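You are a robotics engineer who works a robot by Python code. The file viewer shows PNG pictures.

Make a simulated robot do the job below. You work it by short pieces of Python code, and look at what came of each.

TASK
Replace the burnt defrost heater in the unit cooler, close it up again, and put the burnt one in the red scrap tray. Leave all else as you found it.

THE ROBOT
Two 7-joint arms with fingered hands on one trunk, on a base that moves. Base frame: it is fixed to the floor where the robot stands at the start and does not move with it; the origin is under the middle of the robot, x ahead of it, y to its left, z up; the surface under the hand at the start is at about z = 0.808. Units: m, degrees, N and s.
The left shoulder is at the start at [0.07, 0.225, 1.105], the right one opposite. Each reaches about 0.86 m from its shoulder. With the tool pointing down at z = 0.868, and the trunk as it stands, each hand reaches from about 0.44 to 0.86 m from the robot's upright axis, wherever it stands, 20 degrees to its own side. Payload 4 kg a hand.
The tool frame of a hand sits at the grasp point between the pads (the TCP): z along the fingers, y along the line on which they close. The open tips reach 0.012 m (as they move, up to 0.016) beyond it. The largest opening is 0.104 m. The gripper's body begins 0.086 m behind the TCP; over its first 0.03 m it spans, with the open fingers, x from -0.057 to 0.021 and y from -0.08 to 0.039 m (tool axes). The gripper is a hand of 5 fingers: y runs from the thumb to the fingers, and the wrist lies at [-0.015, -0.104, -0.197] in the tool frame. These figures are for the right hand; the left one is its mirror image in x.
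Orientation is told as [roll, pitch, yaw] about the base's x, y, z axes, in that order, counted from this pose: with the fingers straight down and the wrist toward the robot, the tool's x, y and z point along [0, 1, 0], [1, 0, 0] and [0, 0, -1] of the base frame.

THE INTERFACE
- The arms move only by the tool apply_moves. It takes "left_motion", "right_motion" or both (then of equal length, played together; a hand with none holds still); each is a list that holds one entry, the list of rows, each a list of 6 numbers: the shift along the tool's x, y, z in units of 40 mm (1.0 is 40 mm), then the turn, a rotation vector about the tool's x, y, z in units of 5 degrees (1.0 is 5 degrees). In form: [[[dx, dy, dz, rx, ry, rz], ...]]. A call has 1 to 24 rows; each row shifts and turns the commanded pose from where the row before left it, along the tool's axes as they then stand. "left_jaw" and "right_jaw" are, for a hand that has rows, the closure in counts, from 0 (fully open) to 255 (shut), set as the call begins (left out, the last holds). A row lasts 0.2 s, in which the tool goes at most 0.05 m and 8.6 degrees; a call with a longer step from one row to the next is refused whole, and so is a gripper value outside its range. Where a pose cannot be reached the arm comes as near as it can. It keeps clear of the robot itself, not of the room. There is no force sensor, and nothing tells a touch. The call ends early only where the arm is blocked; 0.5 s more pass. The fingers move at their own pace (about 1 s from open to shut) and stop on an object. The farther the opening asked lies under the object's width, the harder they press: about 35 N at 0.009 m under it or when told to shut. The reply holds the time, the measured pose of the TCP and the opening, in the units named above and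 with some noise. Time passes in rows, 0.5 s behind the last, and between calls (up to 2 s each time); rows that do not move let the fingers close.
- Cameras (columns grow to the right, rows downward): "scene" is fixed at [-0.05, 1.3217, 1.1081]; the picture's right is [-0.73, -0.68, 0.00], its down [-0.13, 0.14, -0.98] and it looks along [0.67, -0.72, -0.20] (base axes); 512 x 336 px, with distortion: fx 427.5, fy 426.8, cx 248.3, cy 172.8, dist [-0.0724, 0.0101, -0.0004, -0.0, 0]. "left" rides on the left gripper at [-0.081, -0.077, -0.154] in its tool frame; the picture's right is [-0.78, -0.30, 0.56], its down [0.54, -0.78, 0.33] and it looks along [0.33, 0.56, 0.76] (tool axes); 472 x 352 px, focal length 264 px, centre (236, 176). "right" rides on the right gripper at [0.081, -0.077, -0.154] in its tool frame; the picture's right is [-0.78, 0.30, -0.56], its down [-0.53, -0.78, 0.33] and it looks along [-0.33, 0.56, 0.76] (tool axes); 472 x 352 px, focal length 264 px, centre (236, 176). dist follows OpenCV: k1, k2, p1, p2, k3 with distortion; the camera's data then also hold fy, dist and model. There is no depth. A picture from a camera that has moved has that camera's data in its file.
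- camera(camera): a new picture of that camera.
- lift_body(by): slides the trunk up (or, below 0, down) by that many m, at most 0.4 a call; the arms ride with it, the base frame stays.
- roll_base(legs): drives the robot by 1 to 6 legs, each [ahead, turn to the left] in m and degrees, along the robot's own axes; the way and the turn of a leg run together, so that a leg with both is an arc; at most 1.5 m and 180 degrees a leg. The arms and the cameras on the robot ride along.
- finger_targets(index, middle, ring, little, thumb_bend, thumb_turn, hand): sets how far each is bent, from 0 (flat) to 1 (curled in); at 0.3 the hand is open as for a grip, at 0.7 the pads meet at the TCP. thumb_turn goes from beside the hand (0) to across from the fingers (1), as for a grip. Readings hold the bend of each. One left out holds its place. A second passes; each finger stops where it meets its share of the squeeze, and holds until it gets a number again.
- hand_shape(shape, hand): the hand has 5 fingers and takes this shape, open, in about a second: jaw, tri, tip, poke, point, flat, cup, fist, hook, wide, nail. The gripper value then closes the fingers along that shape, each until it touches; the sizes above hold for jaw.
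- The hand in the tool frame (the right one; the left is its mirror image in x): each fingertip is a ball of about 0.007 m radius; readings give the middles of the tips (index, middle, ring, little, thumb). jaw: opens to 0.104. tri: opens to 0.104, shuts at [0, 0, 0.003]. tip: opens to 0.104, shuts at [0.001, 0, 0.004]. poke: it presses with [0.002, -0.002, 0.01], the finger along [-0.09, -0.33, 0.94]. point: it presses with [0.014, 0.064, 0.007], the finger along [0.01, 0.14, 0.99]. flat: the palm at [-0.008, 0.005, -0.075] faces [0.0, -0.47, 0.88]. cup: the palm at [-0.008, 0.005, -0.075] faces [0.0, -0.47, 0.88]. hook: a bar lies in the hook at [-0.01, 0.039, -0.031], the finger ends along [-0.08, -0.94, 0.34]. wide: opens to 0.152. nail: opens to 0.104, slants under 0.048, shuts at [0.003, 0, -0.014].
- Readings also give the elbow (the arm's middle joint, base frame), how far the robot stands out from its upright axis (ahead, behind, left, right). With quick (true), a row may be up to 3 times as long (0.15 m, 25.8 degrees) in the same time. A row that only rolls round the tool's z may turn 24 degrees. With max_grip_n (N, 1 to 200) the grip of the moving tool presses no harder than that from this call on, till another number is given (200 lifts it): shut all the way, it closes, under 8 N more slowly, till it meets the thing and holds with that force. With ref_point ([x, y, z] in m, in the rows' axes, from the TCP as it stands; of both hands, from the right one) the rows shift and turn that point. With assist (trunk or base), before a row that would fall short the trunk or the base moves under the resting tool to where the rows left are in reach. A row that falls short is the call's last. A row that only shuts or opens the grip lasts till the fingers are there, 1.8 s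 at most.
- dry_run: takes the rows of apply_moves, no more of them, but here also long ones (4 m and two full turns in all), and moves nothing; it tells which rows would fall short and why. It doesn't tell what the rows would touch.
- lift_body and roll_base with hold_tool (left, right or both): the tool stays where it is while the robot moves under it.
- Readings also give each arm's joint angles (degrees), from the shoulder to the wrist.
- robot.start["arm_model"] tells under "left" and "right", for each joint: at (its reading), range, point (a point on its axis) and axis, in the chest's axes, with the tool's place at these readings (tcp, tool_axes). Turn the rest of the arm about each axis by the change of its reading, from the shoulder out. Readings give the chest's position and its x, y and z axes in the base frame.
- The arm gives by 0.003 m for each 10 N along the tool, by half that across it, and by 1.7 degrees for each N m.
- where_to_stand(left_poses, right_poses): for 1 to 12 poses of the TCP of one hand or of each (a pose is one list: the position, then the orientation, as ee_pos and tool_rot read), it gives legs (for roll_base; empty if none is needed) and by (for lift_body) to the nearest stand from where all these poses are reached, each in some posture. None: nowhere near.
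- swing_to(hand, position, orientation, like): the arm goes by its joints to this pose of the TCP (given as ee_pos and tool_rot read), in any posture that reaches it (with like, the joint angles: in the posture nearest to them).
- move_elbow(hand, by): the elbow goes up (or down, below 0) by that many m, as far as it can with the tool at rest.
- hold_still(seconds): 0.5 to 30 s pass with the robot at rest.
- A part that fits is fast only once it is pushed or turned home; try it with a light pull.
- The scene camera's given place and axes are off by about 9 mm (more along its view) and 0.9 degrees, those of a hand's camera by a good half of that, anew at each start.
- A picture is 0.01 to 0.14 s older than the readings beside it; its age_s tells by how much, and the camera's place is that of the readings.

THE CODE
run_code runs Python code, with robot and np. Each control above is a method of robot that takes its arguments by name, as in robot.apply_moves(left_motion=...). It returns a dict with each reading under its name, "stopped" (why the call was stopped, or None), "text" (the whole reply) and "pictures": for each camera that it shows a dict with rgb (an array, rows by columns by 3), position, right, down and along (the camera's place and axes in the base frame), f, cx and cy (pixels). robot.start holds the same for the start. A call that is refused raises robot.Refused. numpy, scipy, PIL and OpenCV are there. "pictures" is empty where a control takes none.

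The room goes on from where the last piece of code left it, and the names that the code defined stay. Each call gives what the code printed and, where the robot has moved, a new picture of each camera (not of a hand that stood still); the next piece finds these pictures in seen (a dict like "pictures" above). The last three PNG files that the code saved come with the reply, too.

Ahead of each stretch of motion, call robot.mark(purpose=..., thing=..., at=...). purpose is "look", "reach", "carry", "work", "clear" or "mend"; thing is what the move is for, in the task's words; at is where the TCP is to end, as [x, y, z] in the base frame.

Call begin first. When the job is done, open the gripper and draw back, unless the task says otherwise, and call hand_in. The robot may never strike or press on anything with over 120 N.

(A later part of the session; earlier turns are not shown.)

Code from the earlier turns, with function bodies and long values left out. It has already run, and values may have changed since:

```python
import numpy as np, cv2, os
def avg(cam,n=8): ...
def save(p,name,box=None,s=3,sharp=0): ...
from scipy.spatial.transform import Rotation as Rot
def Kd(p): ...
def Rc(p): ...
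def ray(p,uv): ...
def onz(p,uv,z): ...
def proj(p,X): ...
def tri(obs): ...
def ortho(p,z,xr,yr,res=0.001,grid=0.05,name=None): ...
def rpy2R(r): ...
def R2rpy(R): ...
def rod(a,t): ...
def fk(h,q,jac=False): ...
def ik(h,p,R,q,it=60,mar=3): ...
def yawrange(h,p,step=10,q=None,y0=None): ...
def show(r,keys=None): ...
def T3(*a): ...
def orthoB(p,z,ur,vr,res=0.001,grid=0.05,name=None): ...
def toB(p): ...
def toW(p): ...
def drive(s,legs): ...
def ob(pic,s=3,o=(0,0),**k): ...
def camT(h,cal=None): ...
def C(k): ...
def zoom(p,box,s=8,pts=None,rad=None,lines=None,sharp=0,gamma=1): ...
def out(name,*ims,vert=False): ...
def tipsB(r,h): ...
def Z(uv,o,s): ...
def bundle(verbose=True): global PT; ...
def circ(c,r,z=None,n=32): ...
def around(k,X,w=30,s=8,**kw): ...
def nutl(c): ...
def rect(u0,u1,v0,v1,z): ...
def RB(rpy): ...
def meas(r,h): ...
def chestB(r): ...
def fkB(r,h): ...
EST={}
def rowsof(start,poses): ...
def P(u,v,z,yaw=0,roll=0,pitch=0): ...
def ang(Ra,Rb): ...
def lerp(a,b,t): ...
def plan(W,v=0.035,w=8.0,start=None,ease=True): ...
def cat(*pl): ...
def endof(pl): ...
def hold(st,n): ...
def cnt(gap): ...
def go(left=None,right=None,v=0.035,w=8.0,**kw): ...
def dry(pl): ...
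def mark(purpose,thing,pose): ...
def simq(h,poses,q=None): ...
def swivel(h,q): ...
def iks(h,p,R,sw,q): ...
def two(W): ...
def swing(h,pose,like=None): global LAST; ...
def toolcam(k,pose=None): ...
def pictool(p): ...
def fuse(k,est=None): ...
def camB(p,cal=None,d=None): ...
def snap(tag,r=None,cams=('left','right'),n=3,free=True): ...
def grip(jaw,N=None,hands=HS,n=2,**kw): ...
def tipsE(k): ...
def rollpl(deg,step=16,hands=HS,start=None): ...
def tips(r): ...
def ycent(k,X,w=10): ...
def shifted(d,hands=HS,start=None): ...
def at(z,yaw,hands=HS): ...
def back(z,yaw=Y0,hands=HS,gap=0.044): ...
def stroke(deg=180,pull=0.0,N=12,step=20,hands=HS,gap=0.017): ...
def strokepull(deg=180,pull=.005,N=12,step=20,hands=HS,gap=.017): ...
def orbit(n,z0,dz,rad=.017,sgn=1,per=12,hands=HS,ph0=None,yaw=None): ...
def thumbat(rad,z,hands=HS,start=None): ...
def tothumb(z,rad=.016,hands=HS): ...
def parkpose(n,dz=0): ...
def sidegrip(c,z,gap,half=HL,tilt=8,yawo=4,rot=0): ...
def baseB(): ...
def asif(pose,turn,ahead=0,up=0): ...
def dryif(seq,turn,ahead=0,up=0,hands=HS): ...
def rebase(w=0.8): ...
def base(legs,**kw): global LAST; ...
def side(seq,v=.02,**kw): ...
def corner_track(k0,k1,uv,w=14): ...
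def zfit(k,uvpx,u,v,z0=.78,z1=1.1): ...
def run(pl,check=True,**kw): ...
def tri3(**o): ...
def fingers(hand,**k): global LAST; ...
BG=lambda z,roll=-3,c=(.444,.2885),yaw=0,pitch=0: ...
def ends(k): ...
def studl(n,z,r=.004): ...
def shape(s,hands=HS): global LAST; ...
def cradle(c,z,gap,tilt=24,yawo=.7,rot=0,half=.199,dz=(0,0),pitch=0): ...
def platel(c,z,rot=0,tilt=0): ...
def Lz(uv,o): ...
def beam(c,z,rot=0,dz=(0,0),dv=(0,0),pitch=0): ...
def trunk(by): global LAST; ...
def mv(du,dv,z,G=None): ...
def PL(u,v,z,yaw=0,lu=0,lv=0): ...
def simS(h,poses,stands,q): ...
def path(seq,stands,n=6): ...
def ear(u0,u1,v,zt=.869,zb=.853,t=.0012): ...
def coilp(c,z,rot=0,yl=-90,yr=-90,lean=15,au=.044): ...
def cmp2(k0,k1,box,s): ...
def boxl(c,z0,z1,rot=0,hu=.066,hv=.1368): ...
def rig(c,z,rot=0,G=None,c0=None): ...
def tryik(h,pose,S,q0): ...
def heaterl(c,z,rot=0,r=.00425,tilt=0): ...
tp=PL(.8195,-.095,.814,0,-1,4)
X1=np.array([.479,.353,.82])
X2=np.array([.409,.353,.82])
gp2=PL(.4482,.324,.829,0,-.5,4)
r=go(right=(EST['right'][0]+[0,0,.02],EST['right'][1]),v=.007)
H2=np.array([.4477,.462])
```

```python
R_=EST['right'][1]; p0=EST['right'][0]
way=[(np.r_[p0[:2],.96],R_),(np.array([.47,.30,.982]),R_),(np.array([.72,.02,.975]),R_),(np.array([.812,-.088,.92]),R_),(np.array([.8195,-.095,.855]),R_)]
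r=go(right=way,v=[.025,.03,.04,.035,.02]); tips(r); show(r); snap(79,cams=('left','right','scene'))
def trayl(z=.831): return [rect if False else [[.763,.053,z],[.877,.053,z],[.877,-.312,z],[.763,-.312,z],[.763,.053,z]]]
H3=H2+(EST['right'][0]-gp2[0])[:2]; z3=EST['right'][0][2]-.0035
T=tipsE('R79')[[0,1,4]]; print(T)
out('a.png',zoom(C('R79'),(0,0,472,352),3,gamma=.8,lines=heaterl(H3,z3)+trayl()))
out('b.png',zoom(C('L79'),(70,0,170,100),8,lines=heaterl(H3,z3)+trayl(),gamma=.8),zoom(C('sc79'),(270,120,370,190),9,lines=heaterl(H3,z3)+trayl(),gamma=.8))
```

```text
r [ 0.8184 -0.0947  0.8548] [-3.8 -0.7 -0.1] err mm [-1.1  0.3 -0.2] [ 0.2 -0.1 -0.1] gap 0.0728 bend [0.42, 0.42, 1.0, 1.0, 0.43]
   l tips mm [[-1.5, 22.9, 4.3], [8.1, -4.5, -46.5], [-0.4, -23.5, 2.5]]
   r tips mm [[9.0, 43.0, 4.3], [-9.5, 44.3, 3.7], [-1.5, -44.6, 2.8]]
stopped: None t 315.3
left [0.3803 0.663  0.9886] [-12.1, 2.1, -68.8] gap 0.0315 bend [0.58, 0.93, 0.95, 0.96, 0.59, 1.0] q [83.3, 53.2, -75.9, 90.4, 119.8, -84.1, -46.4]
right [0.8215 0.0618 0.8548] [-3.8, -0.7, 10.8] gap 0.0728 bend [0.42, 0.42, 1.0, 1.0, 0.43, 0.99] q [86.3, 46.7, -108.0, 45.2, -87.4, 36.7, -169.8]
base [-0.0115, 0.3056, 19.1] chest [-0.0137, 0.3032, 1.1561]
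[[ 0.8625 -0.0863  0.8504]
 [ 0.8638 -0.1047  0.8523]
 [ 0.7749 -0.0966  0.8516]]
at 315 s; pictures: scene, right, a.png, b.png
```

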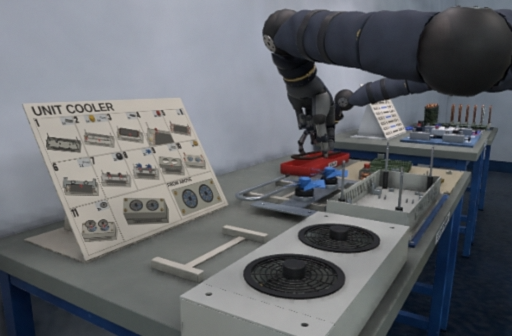

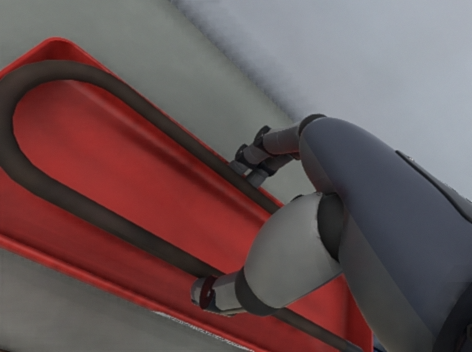

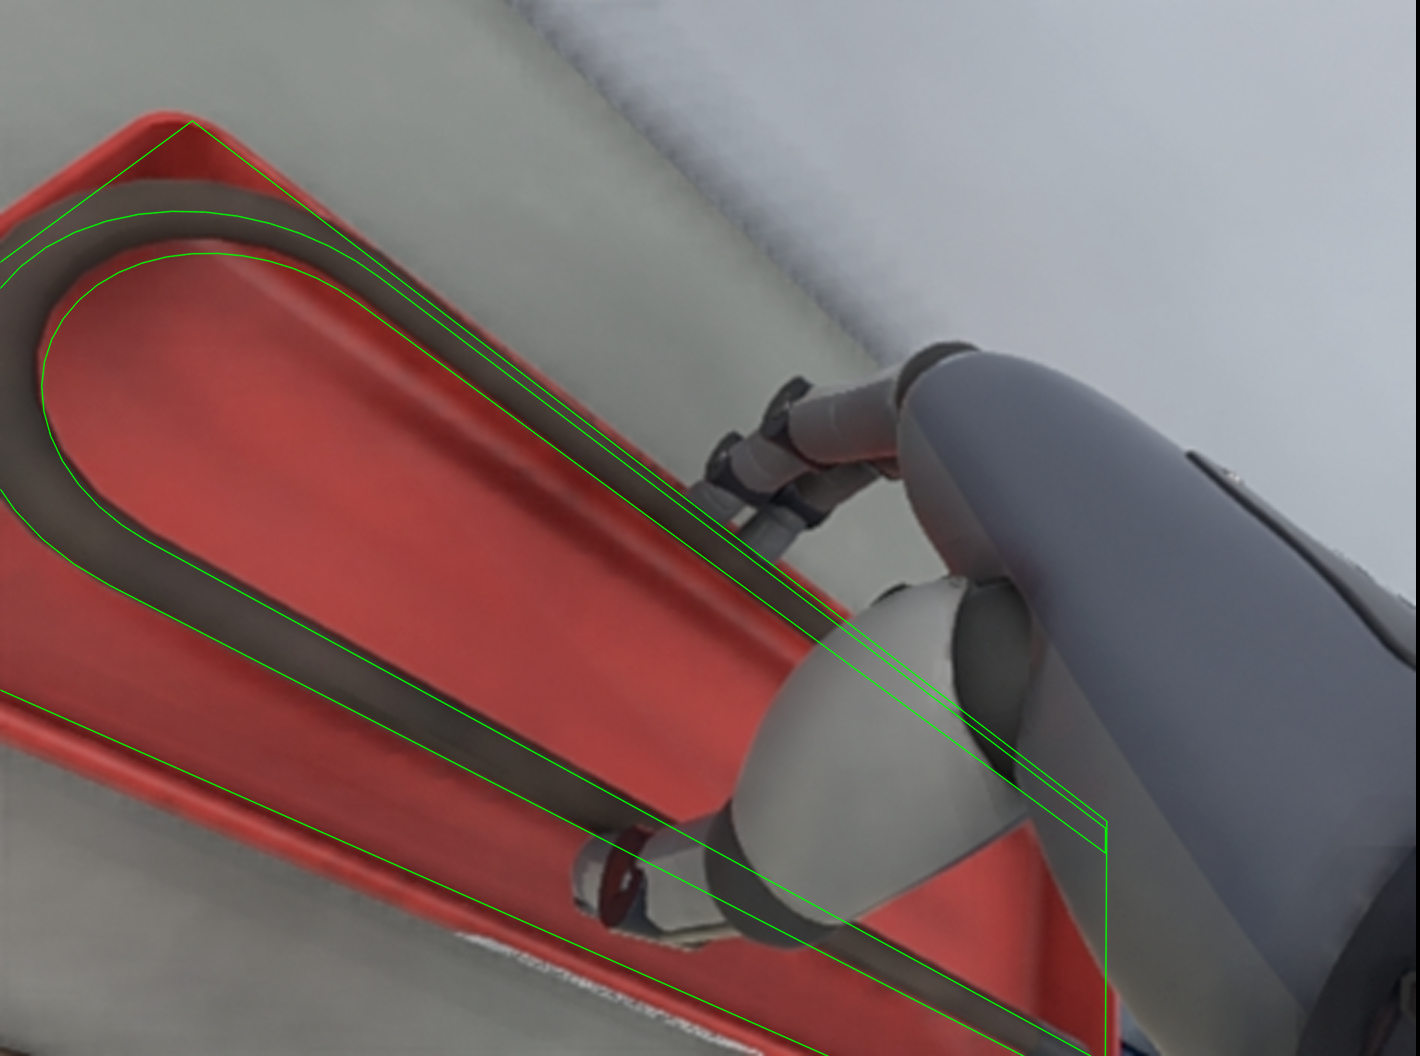

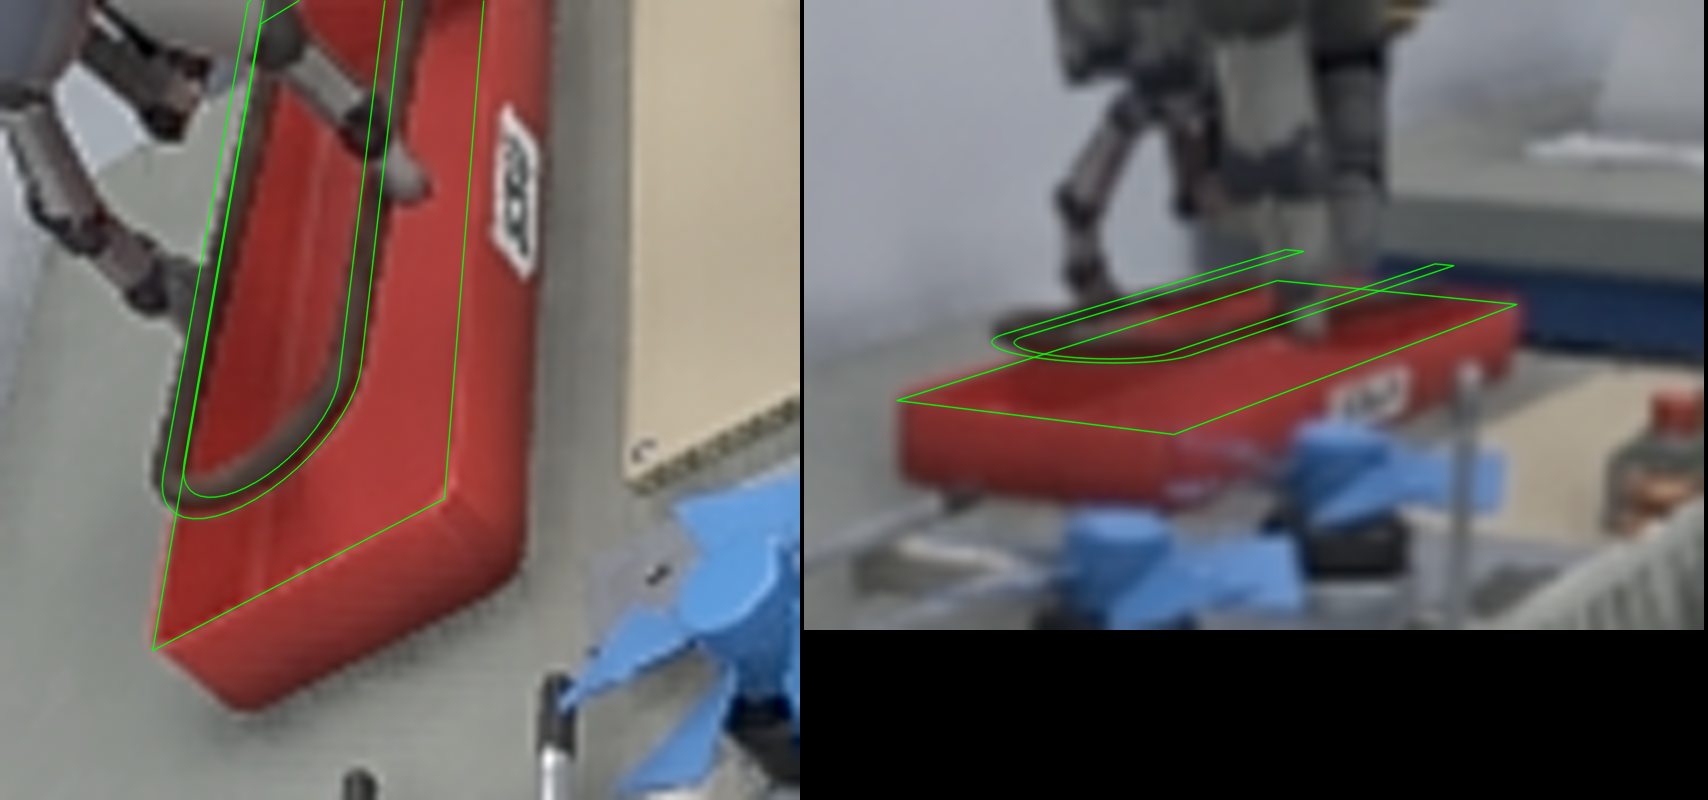

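```python
tp=PL(.8165,-.095,.8185,0,-5,4)
r=go(right=[(tp[0]+[0,0,.02],tp[1]),tp],v=.007,free=False); tips(r); snap(80,cams=('right',),free=False)
e=meas(r,'right')[0]-tp[0]; print(e)
mark('clear','burnt defrost heater',tp[0]+[0,0,.07])
r=grip(cnt(.083),hands=('right',),n=3); tips(r)
r=go(right=(tp[0]+[0,0,.06],tp[1]),v=.015); tips(r); snap(81,cams=('left','right','scene'))
out('a.png',*[zoom(C(k),(0,0,472,352),2,gamma=.8,lines=trayl()) for k in ('R80','R81')])
```

```text
r [ 0.8177 -0.0946  0.8262] [-4.1 -5.4  0. ] err mm [1.2 0.4 7.7] [-0.1 -0.4 -0. ] gap 0.0739 bend [0.42, 0.42, 1.0, 1.0, 0.42]
   l tips mm [[-1.5, 22.9, 4.3], [8.1, -4.5, -46.5], [-0.4, -23.5, 2.5]]
   r tips mm [[7.8, 42.8, 4.9], [-9.5, 42.8, 3.5], [1.6, -44.9, 2.7]]
[0.0012 0.0004 0.0077]
r [ 0.8179 -0.0947  0.8263] [-4.2 -5.5 -0.3] err mm [1.4 0.3 7.8] [-0.2 -0.5 -0.3] gap 0.0829 bend [0.39, 0.41, 1.0, 1.0, 0.37]
   l tips mm [[-1.5, 22.9, 4.3], [8.1, -4.5, -46.5], [-0.4, -23.5, 2.5]]
   r tips mm [[8.0, 48.1, 3.7], [-10.4, 44.9, 5.1], [-0.4, -46.8, 4.2]]
r [ 0.8168 -0.0953  0.8792] [-4.4 -4.8 -0.1] err mm [ 0.3 -0.3  0.7] [-0.4  0.2 -0.1] gap 0.0833 bend [0.38, 0.38, 0.95, 0.96, 0.38]
   l tips mm [[-1.5, 22.9, 4.3], [8.1, -4.5, -46.5], [-0.4, -23.5, 2.5]]
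   r tips mm [[8.6, 48.5, 4.5], [-9.7, 49.1, 3.9], [-0.4, -48.4, 3.3]]
at 320 s; pictures: scene, right, a.png
```

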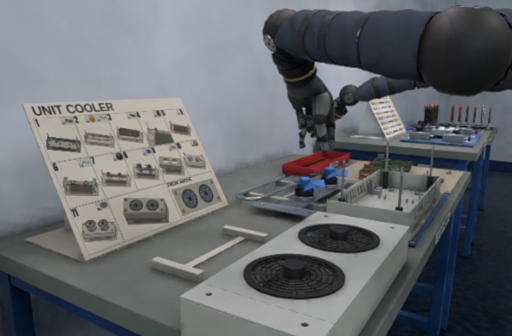

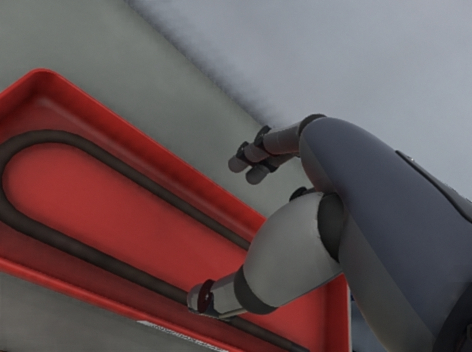

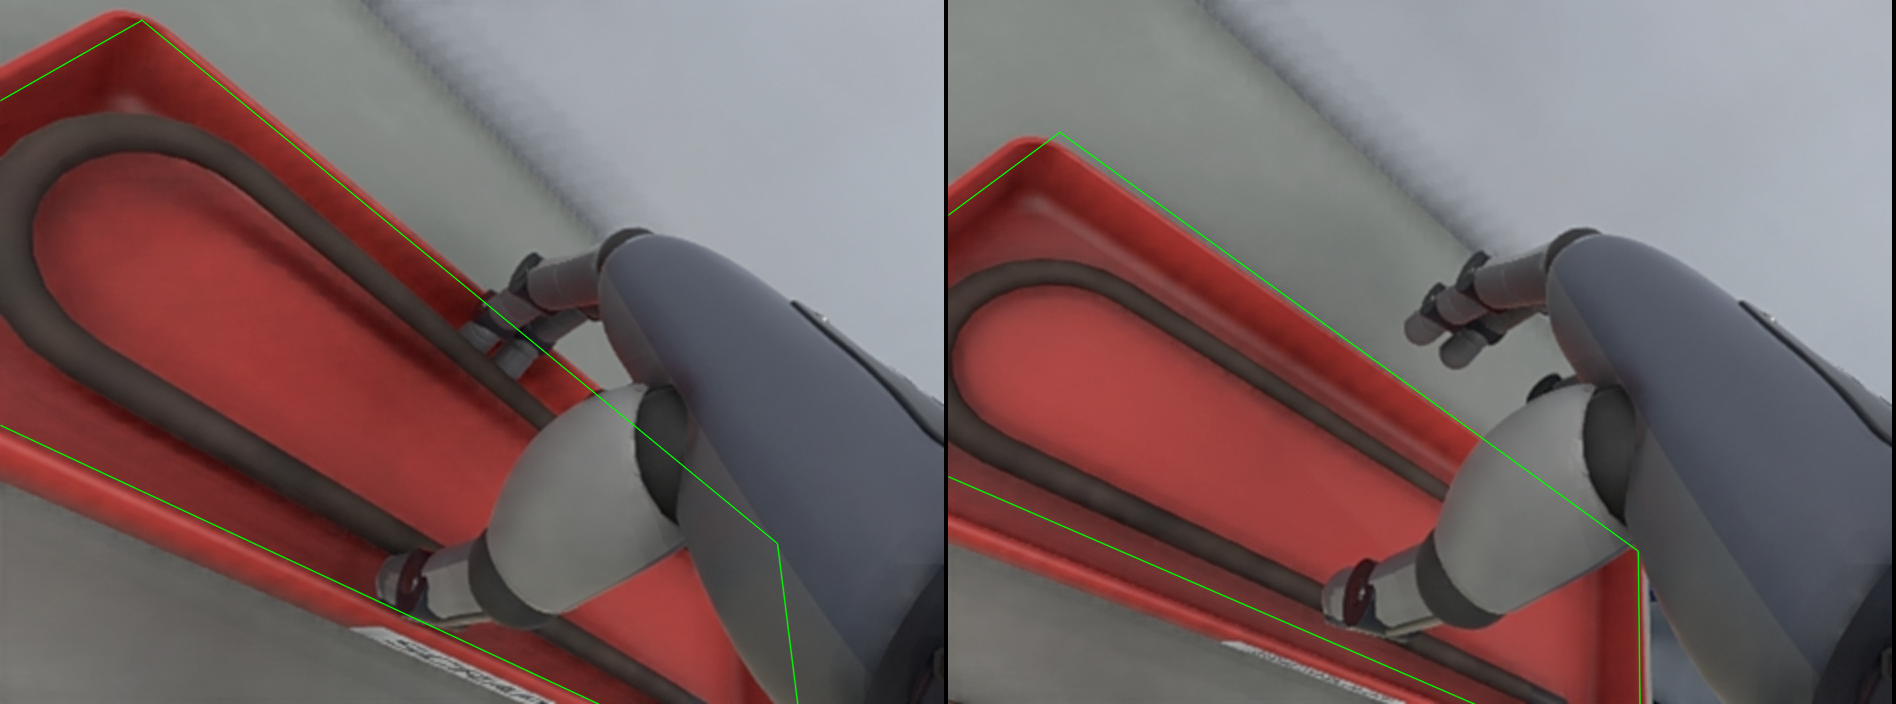

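```python
sp=PL(.7645,.322,.8235,0,-.5,4)
mark('reach','spare defrost heater',sp)
r=go(right=[(np.array([.80,.0,.905]),sp[1]),(np.array([.768,.27,.90]),sp[1]),(sp[0]+[0,0,.05],sp[1])],v=[.035,.04,.025],jaw=cnt(.096)); tips(r); snap(82,cams=('left','right','scene'))
out('a.png',*[ortho(C(k),.8205,(.705,.825),(.11,.49),res=.00025,grid=.01) for k in ('R82','R54','L54')],vert=True)
```

```text
r [0.7639 0.3228 0.8743] [-4.2 -0.4 -0.3] err mm [-0.6  0.8  0.8] [-0.2  0.1 -0.3] gap 0.0962 bend [0.33, 0.33, 0.95, 0.96, 0.33]
   l tips mm [[-1.5, 22.9, 4.3], [8.1, -4.5, -46.5], [-0.4, -23.5, 2.5]]
   r tips mm [[9.5, 55.2, 4.0], [-9.4, 55.2, 4.2], [-0.5, -56.0, 3.0]]
at 323 s; pictures: scene, right, a.png
```

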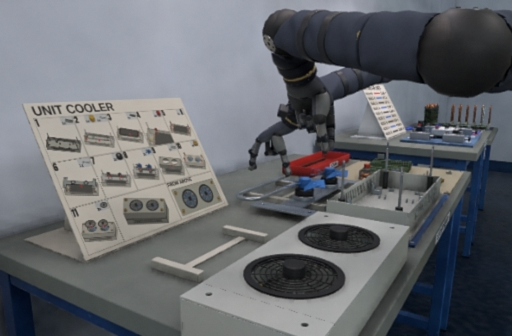

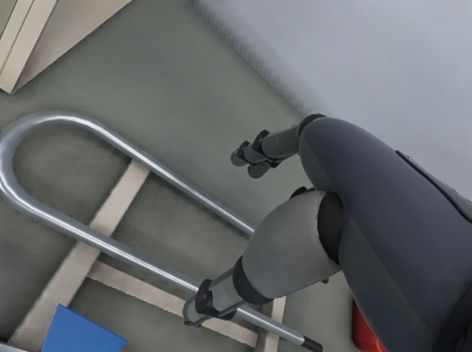

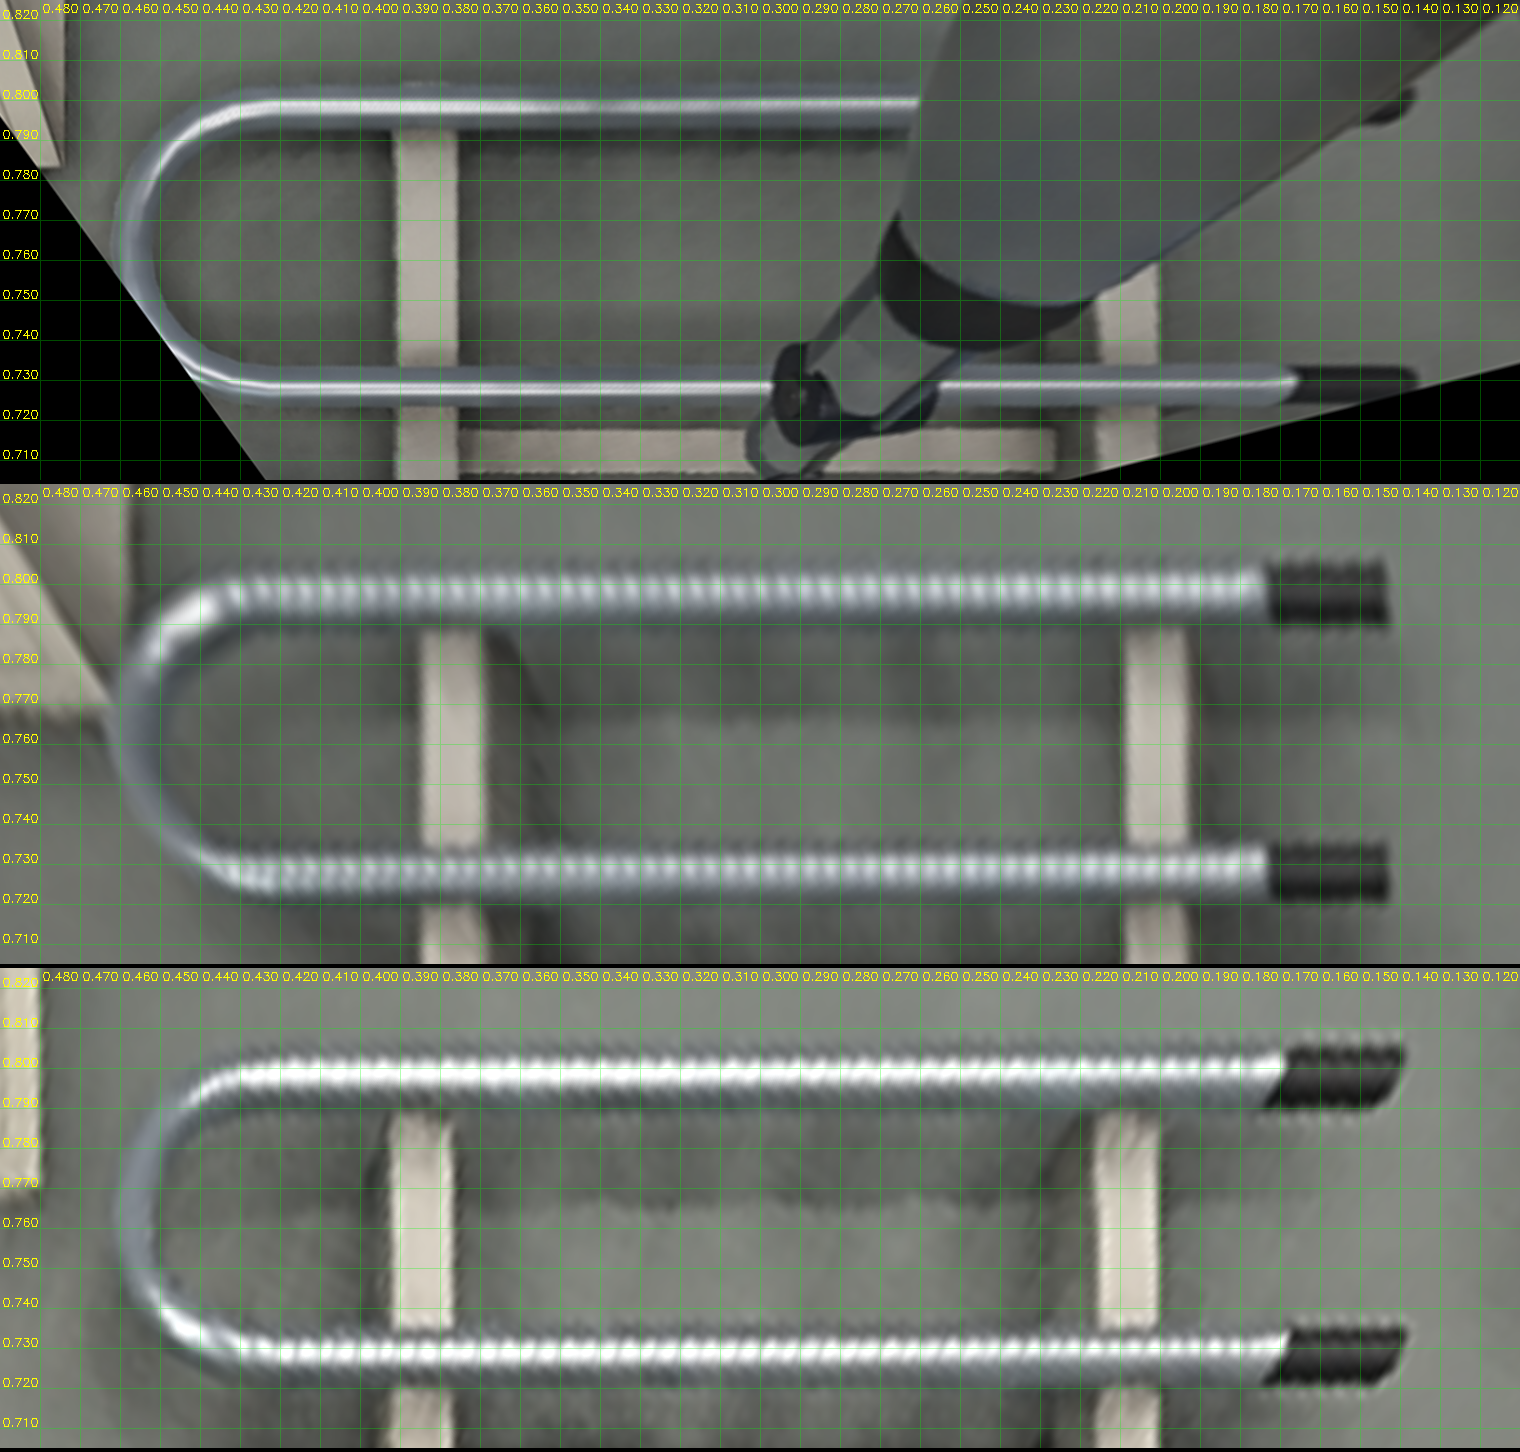

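```python
sp=PL(.7639,.317,.8248,0,-.8,-1)
r=go(right=sp,v=.015); tips(r)
r=grip(cnt(.062),N=28,hands=('right',),n=3); tips(r); snap(83,cams=('right',),free=False)
print(tipsE('R83')[[0,1,4]])
mark('carry','spare defrost heater',np.array([.4445,.316,.8235]))
r=go(right=(EST['right'][0]+[0,0,.03],EST['right'][1]),v=.01); tips(r); snap(84,cams=('left','right','scene'))
def heaterl(c,z,rot=0,r=.00475,tilt=0):
    Rz=Rot.from_euler('xz',[tilt,rot],degrees=True).as_matrix(); o=[]; t=np.linspace(0,np.pi,24)
    for R_ in (.035+r,.035-r):
        pts=[[R_,-.3195,0]]+[[R_*np.cos(a),-.03975+R_*np.sin(a),0] for a in t]+[[-R_,-.3195,0]]
        o.append((np.array(pts)+[0,.1445,0])@Rz.T+np.r_[c[0],c[1]-.1445,z])
    o+= [np.array([o[0][0],o[1][0]]),np.array([o[0][-1],o[1][-1]])]
    return o
SP=np.array([.7634,.4615])
out('a.png',*[zoom(C(k),(0,30,380,352),2.4,gamma=.8,lines=heaterl(SP,z)) for k,z in (('R83',.8205),('R84',.8505))])
out('b.png',zoom(C('L84'),(80,60,180,160),7,lines=heaterl(SP,.8505),gamma=.8),zoom(C('sc84'),(220,140,330,210),9,lines=heaterl(SP,.8505),gamma=.8))
out('c.png',*[ortho(C(k),.8205,(.385,.505),(.11,.49),res=.00025,grid=.01) for k in ('L84','R78')],vert=True)
```

```text
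r [0.7635 0.317  0.8246] [ 1.3 -0.8  0.3] err mm [-0.4  0.  -0.2] [0.3 0.  0.3] gap 0.0962 bend [0.33, 0.33, 0.95, 0.96, 0.33]
   l tips mm [[-1.5, 22.9, 4.3], [8.1, -4.5, -46.5], [-0.4, -23.5, 2.5]]
   r tips mm [[9.5, 55.2, 4.0], [-9.4, 55.2, 4.2], [-0.5, -56.0, 3.0]]
r [0.7638 0.3169 0.8247] [ 1.1 -0.7  0.3] err mm [-0.  -0.1 -0.1] [0.  0.1 0.2] gap 0.0747 bend [0.41, 0.42, 1.0, 1.0, 0.44]
   l tips mm [[-1.5, 22.9, 4.3], [8.1, -4.5, -46.5], [-0.4, -23.5, 2.5]]
   r tips mm [[9.0, 43.8, 4.4], [-9.2, 44.1, 4.4], [-1.0, -43.9, 3.1]]
[[0.8081 0.3261 0.8216]
 [0.8085 0.3079 0.8212]
 [0.7204 0.3156 0.8216]]
r [0.7643 0.3171 0.8555] [ 1.1 -0.8  0.1] err mm [0.4 0.1 0.7] [ 0. -0.  0.] gap 0.0729 bend [0.41, 0.42, 1.0, 1.0, 0.44]
   l tips mm [[-1.5, 22.9, 4.3], [8.1, -4.5, -46.5], [-0.4, -23.5, 2.5]]
   r tips mm [[9.0, 43.8, 4.4], [-9.2, 44.1, 4.4], [-1.0, -43.9, 3.1]]
at 328 s; pictures: scene, right, a.png, b.png, c.png
```

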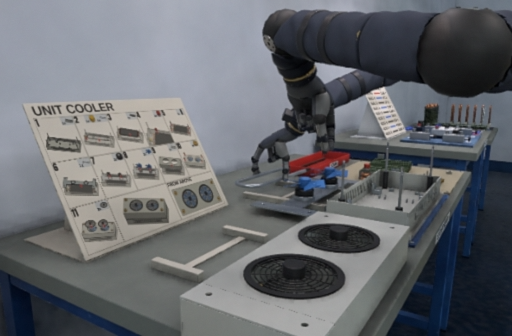

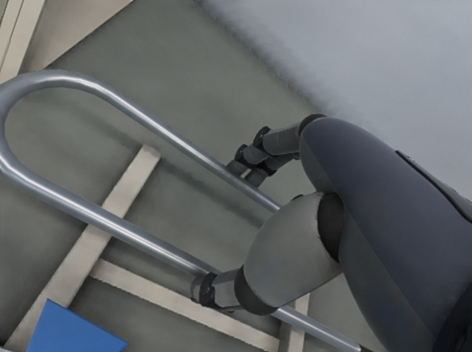

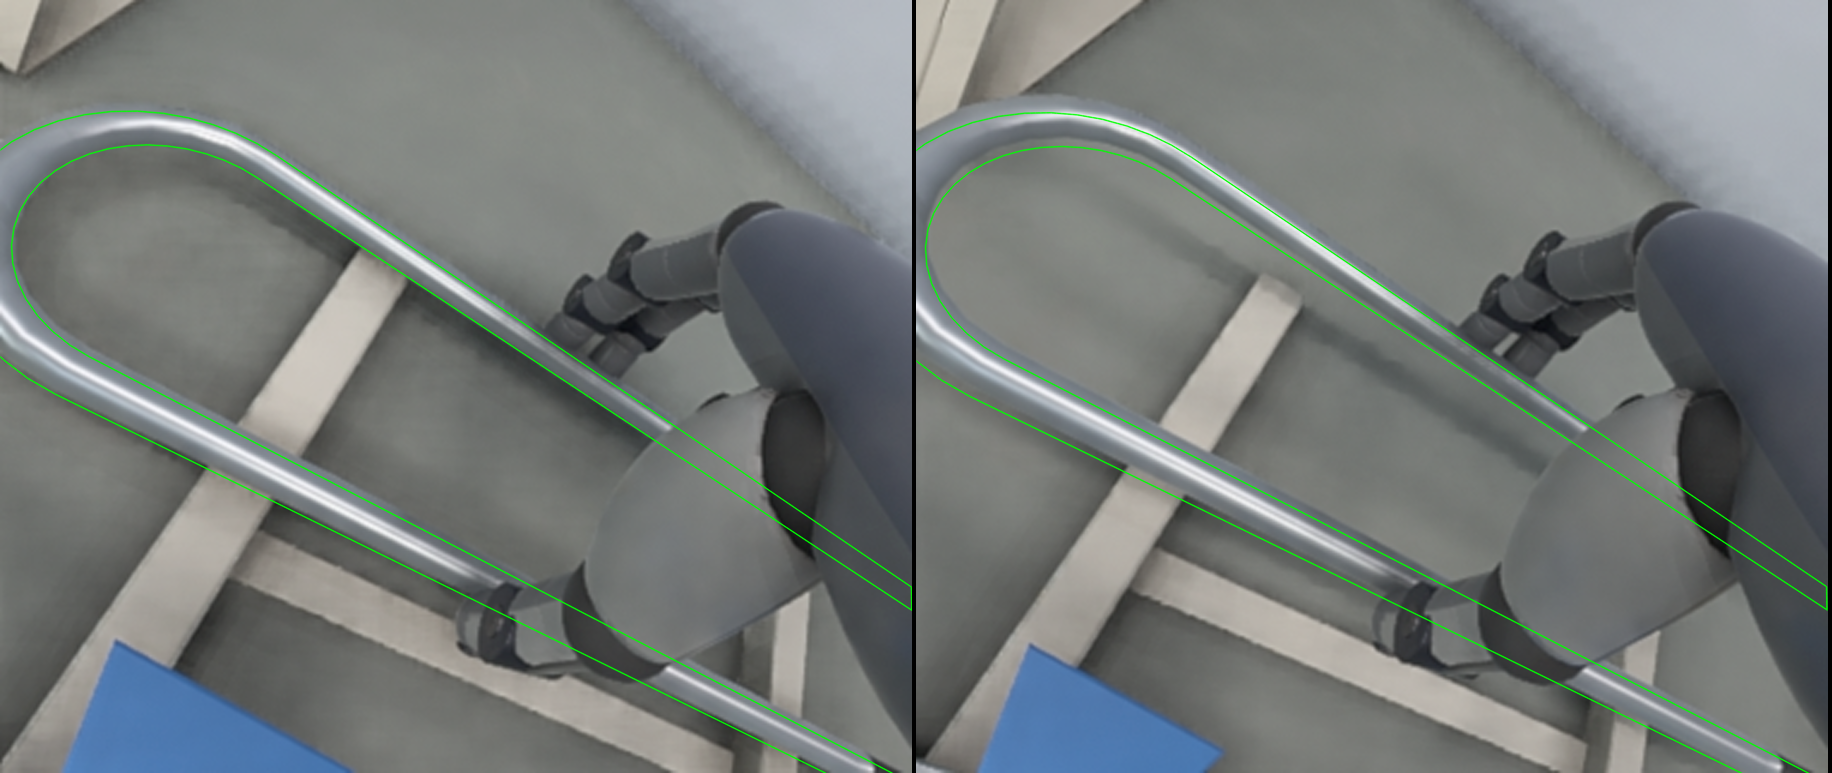

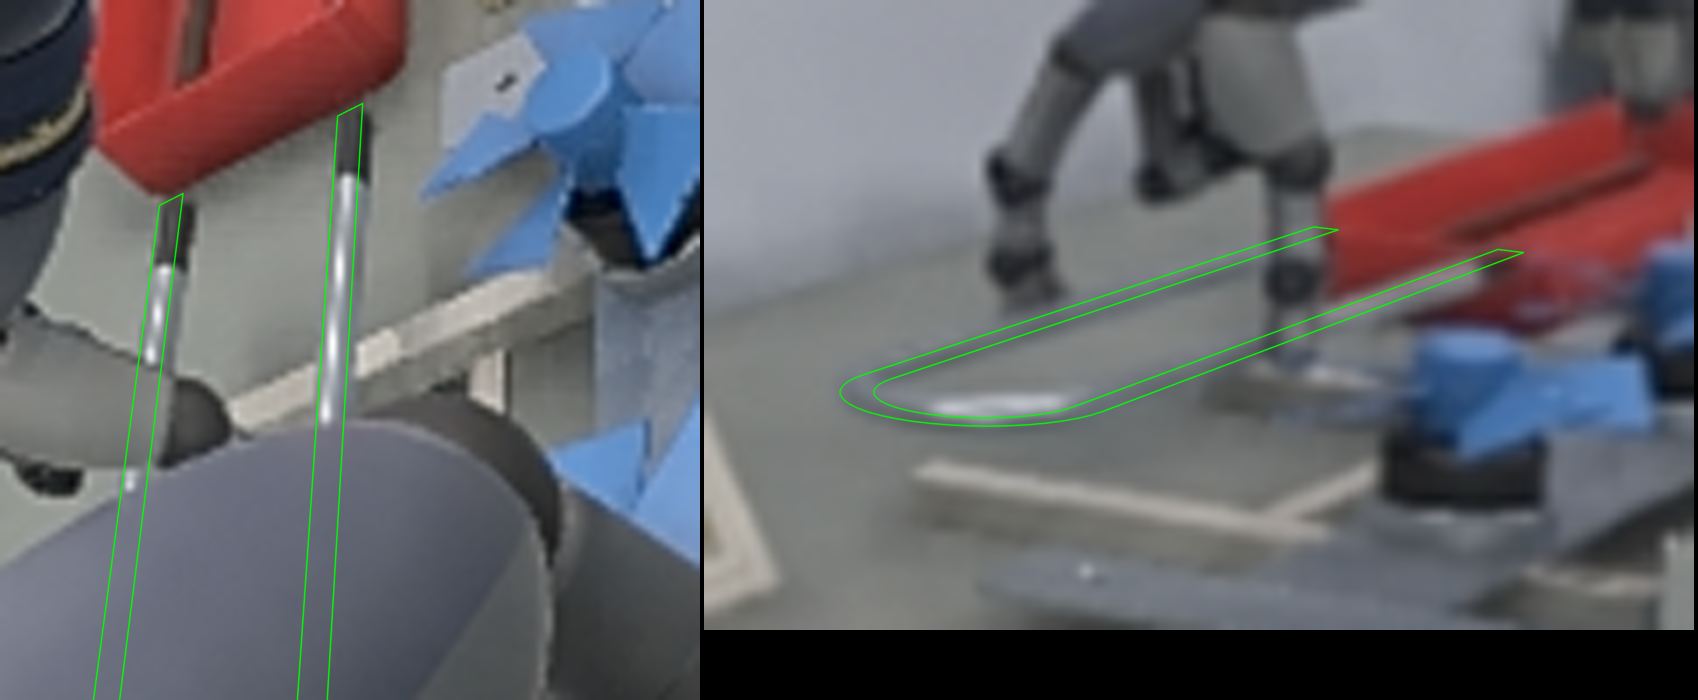

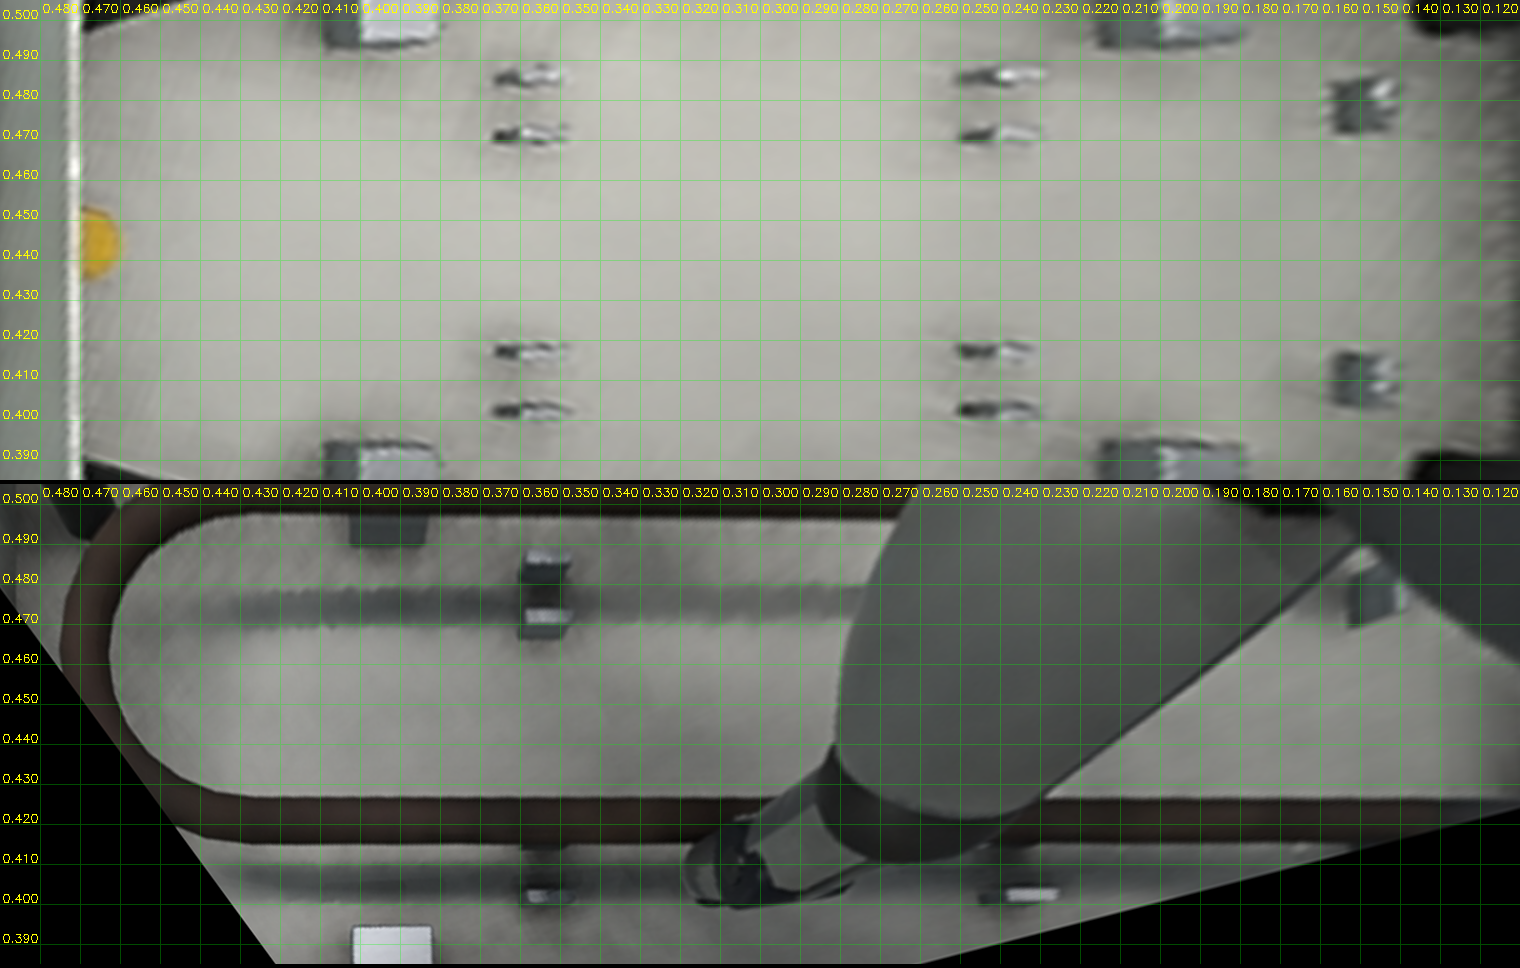

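```python
R_=EST['right'][1]; p0=EST['right'][0]
way=[(np.array([.755,.312,.93]),R_),(np.array([.70,.312,.978]),R_),(np.array([.48,.315,.978]),R_),(np.array([.4448,.3175,.94]),R_),(np.array([.4448,.3175,.852]),R_)]
r=go(right=way,v=[.03,.035,.04,.03,.025]); tips(r); snap(85,cams=('left','right','scene'))
H4=SP+(EST['right'][0]-sp[0])[:2]; z4=EST['right'][0][2]-.0043; print(H4,z4)
out('a.png',*[ortho(C(k),z4,(.385,.505),(.11,.49),res=.00025,grid=.01) for k in ('L85','R85')],vert=True)
out('b.png',zoom(C('sc85'),(340,150,450,225),12,lines=heaterl(H4,z4),gamma=.8))
out('c.png',*[ortho(C(k),z,(.41,.48),(.44,.495),res=.000125,grid=.01) for k,z in (('L66',.8172),('L68',.8172),('L66',.835),('L68',.835))])
```

```text
r [0.4452 0.3163 0.8531] [ 1.1 -0.8  0.1] err mm [ 0.4 -1.2  1.1] [ 0. -0.  0.] gap 0.0728 bend [0.41, 0.42, 1.0, 1.0, 0.45]
   l tips mm [[-1.5, 22.9, 4.3], [8.1, -4.5, -46.5], [-0.4, -23.5, 2.5]]
   r tips mm [[9.0, 43.8, 4.4], [-9.2, 44.1, 4.4], [-1.0, -43.9, 3.1]]
[0.4444 0.4617] 0.8479749999999999
at 331 s; pictures: scene, right, a.png, b.png, c.png
```

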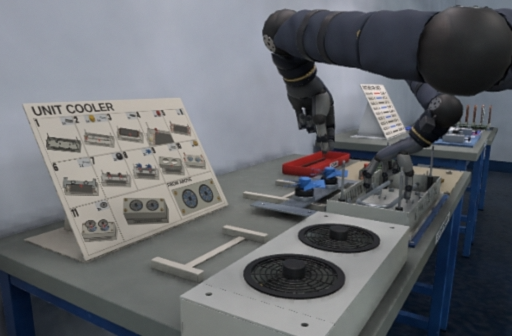

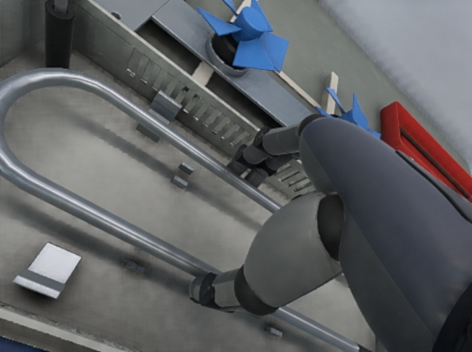

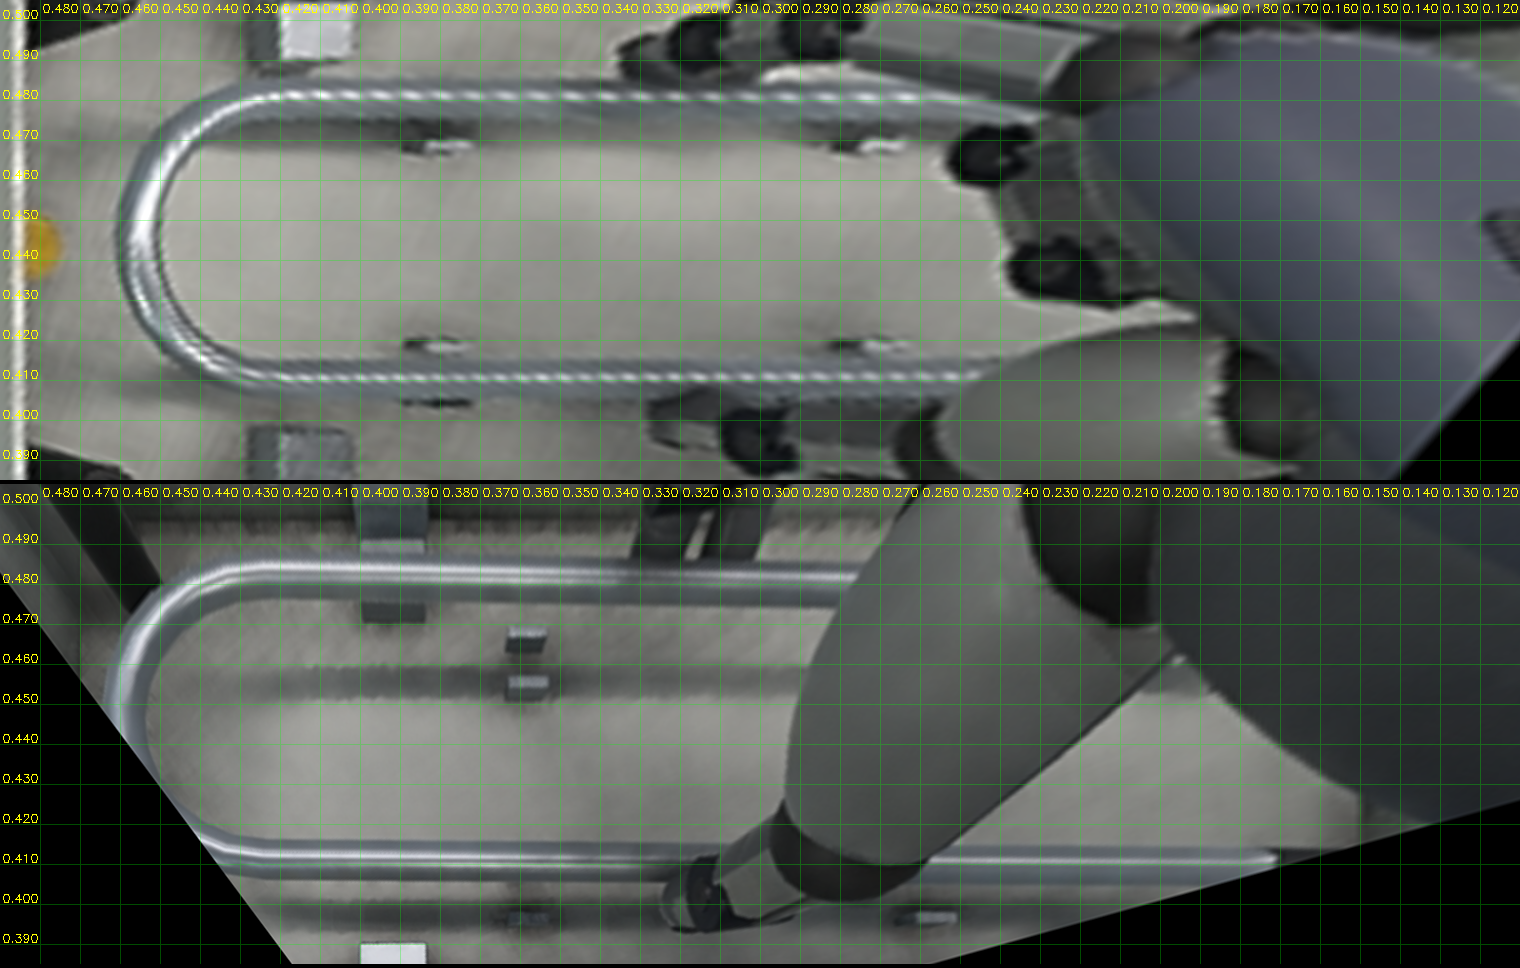

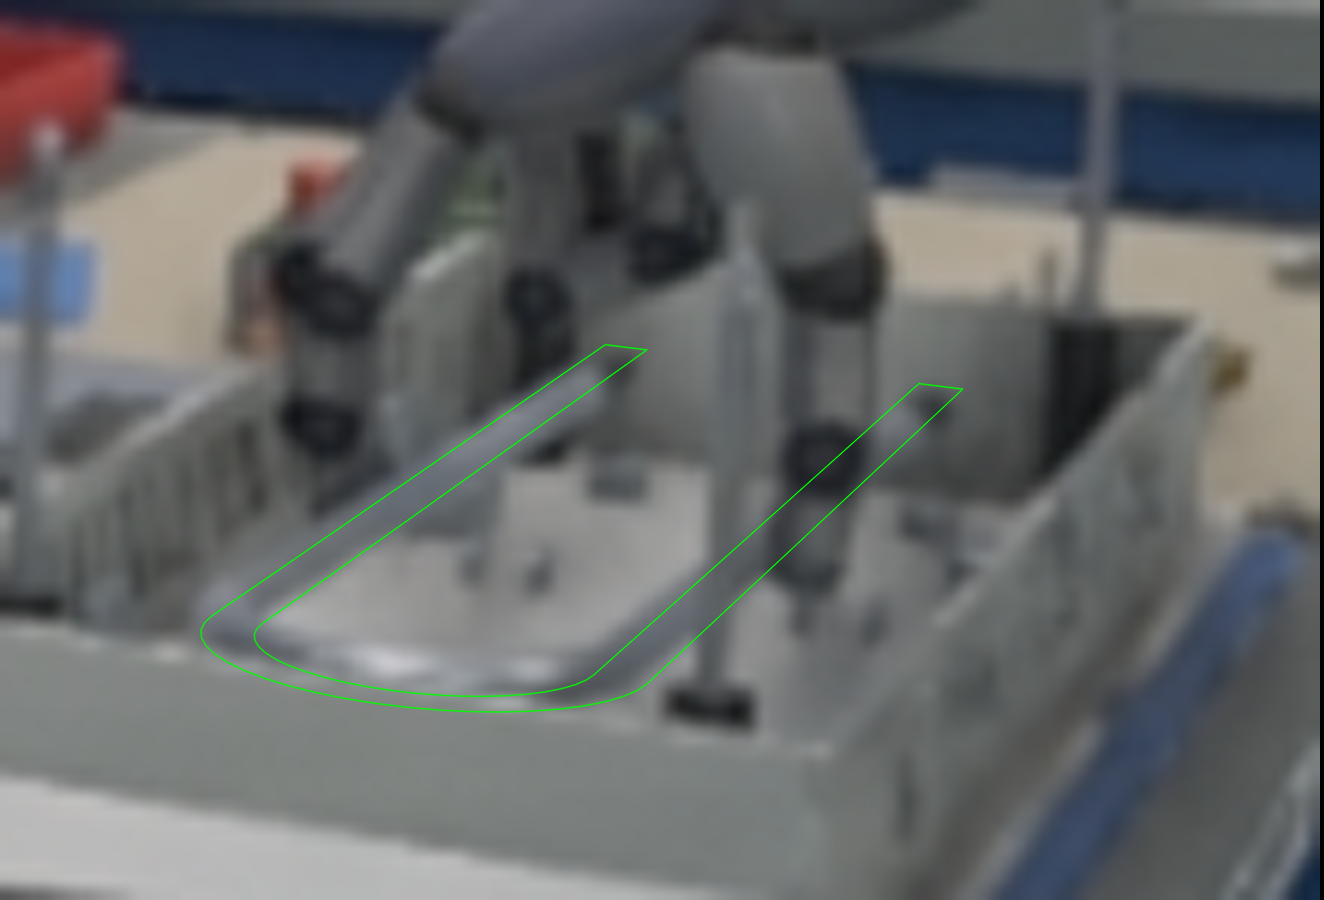

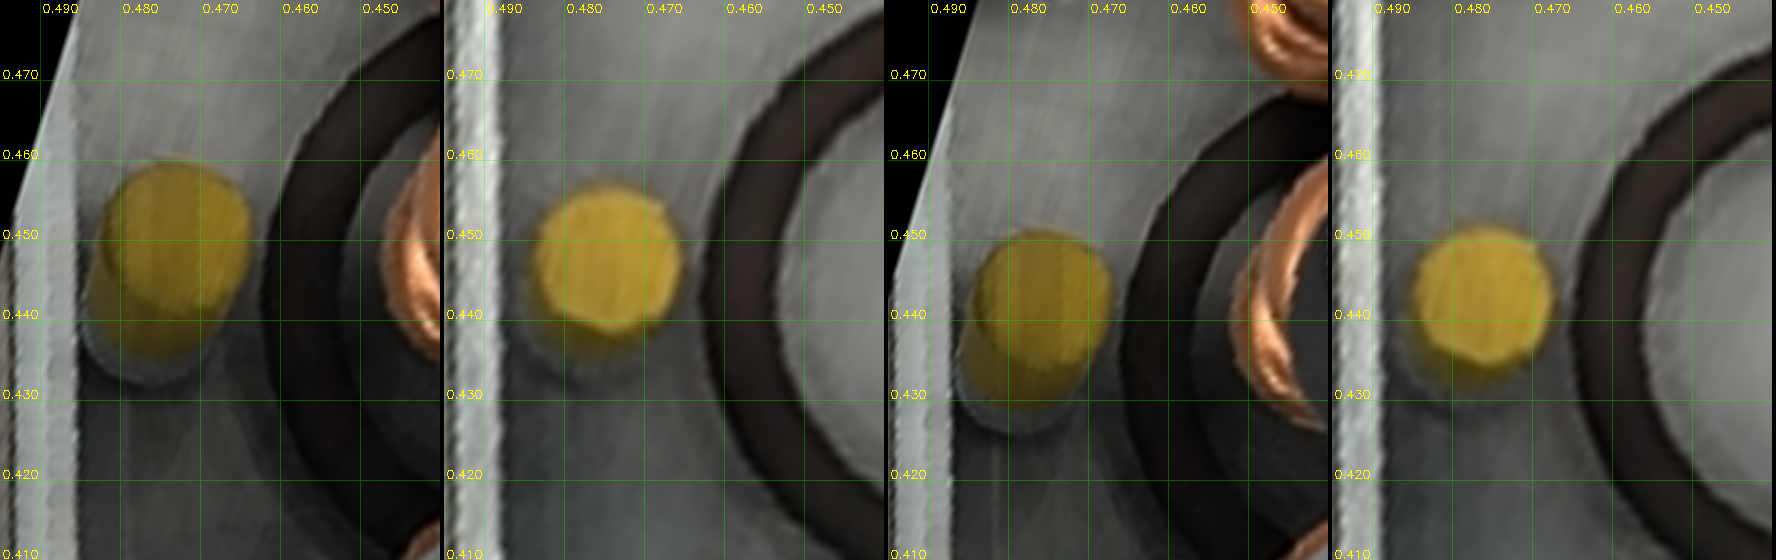

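```python
p0=EST['right'][0]
hp=PL(p0[0]-.0008,p0[1],.8325,0,-.8,1.2)
r=go(right=hp,v=.007); tips(r); snap(86,cams=('left','right','scene'))
z4=EST['right'][0][2]-.0043; H4=np.array([.4443,.463]); print(z4)
out('a.png',*[ortho(C(k),z4,(.385,.505),(.11,.49),res=.00025,grid=.01) for k in ('L86','R86')],vert=True)
out('b.png',zoom(C('sc86'),(340,150,450,225),12,lines=heaterl(H4,z4),gamma=.8))
```

```text
r [0.4445 0.3173 0.8327] [-1.1 -0.9  0.3] err mm [0.4 0.1 0.2] [ 0.1 -0.1  0.3] gap 0.0728 bend [0.41, 0.42, 1.0, 1.0, 0.45]
   l tips mm [[-1.5, 22.9, 4.3], [8.1, -4.5, -46.5], [-0.4, -23.5, 2.5]]
   r tips mm [[9.0, 43.8, 4.4], [-9.2, 44.1, 4.4], [-1.0, -43.9, 3.1]]
0.82825
at 332 s; pictures: scene, right, a.png, b.png
```

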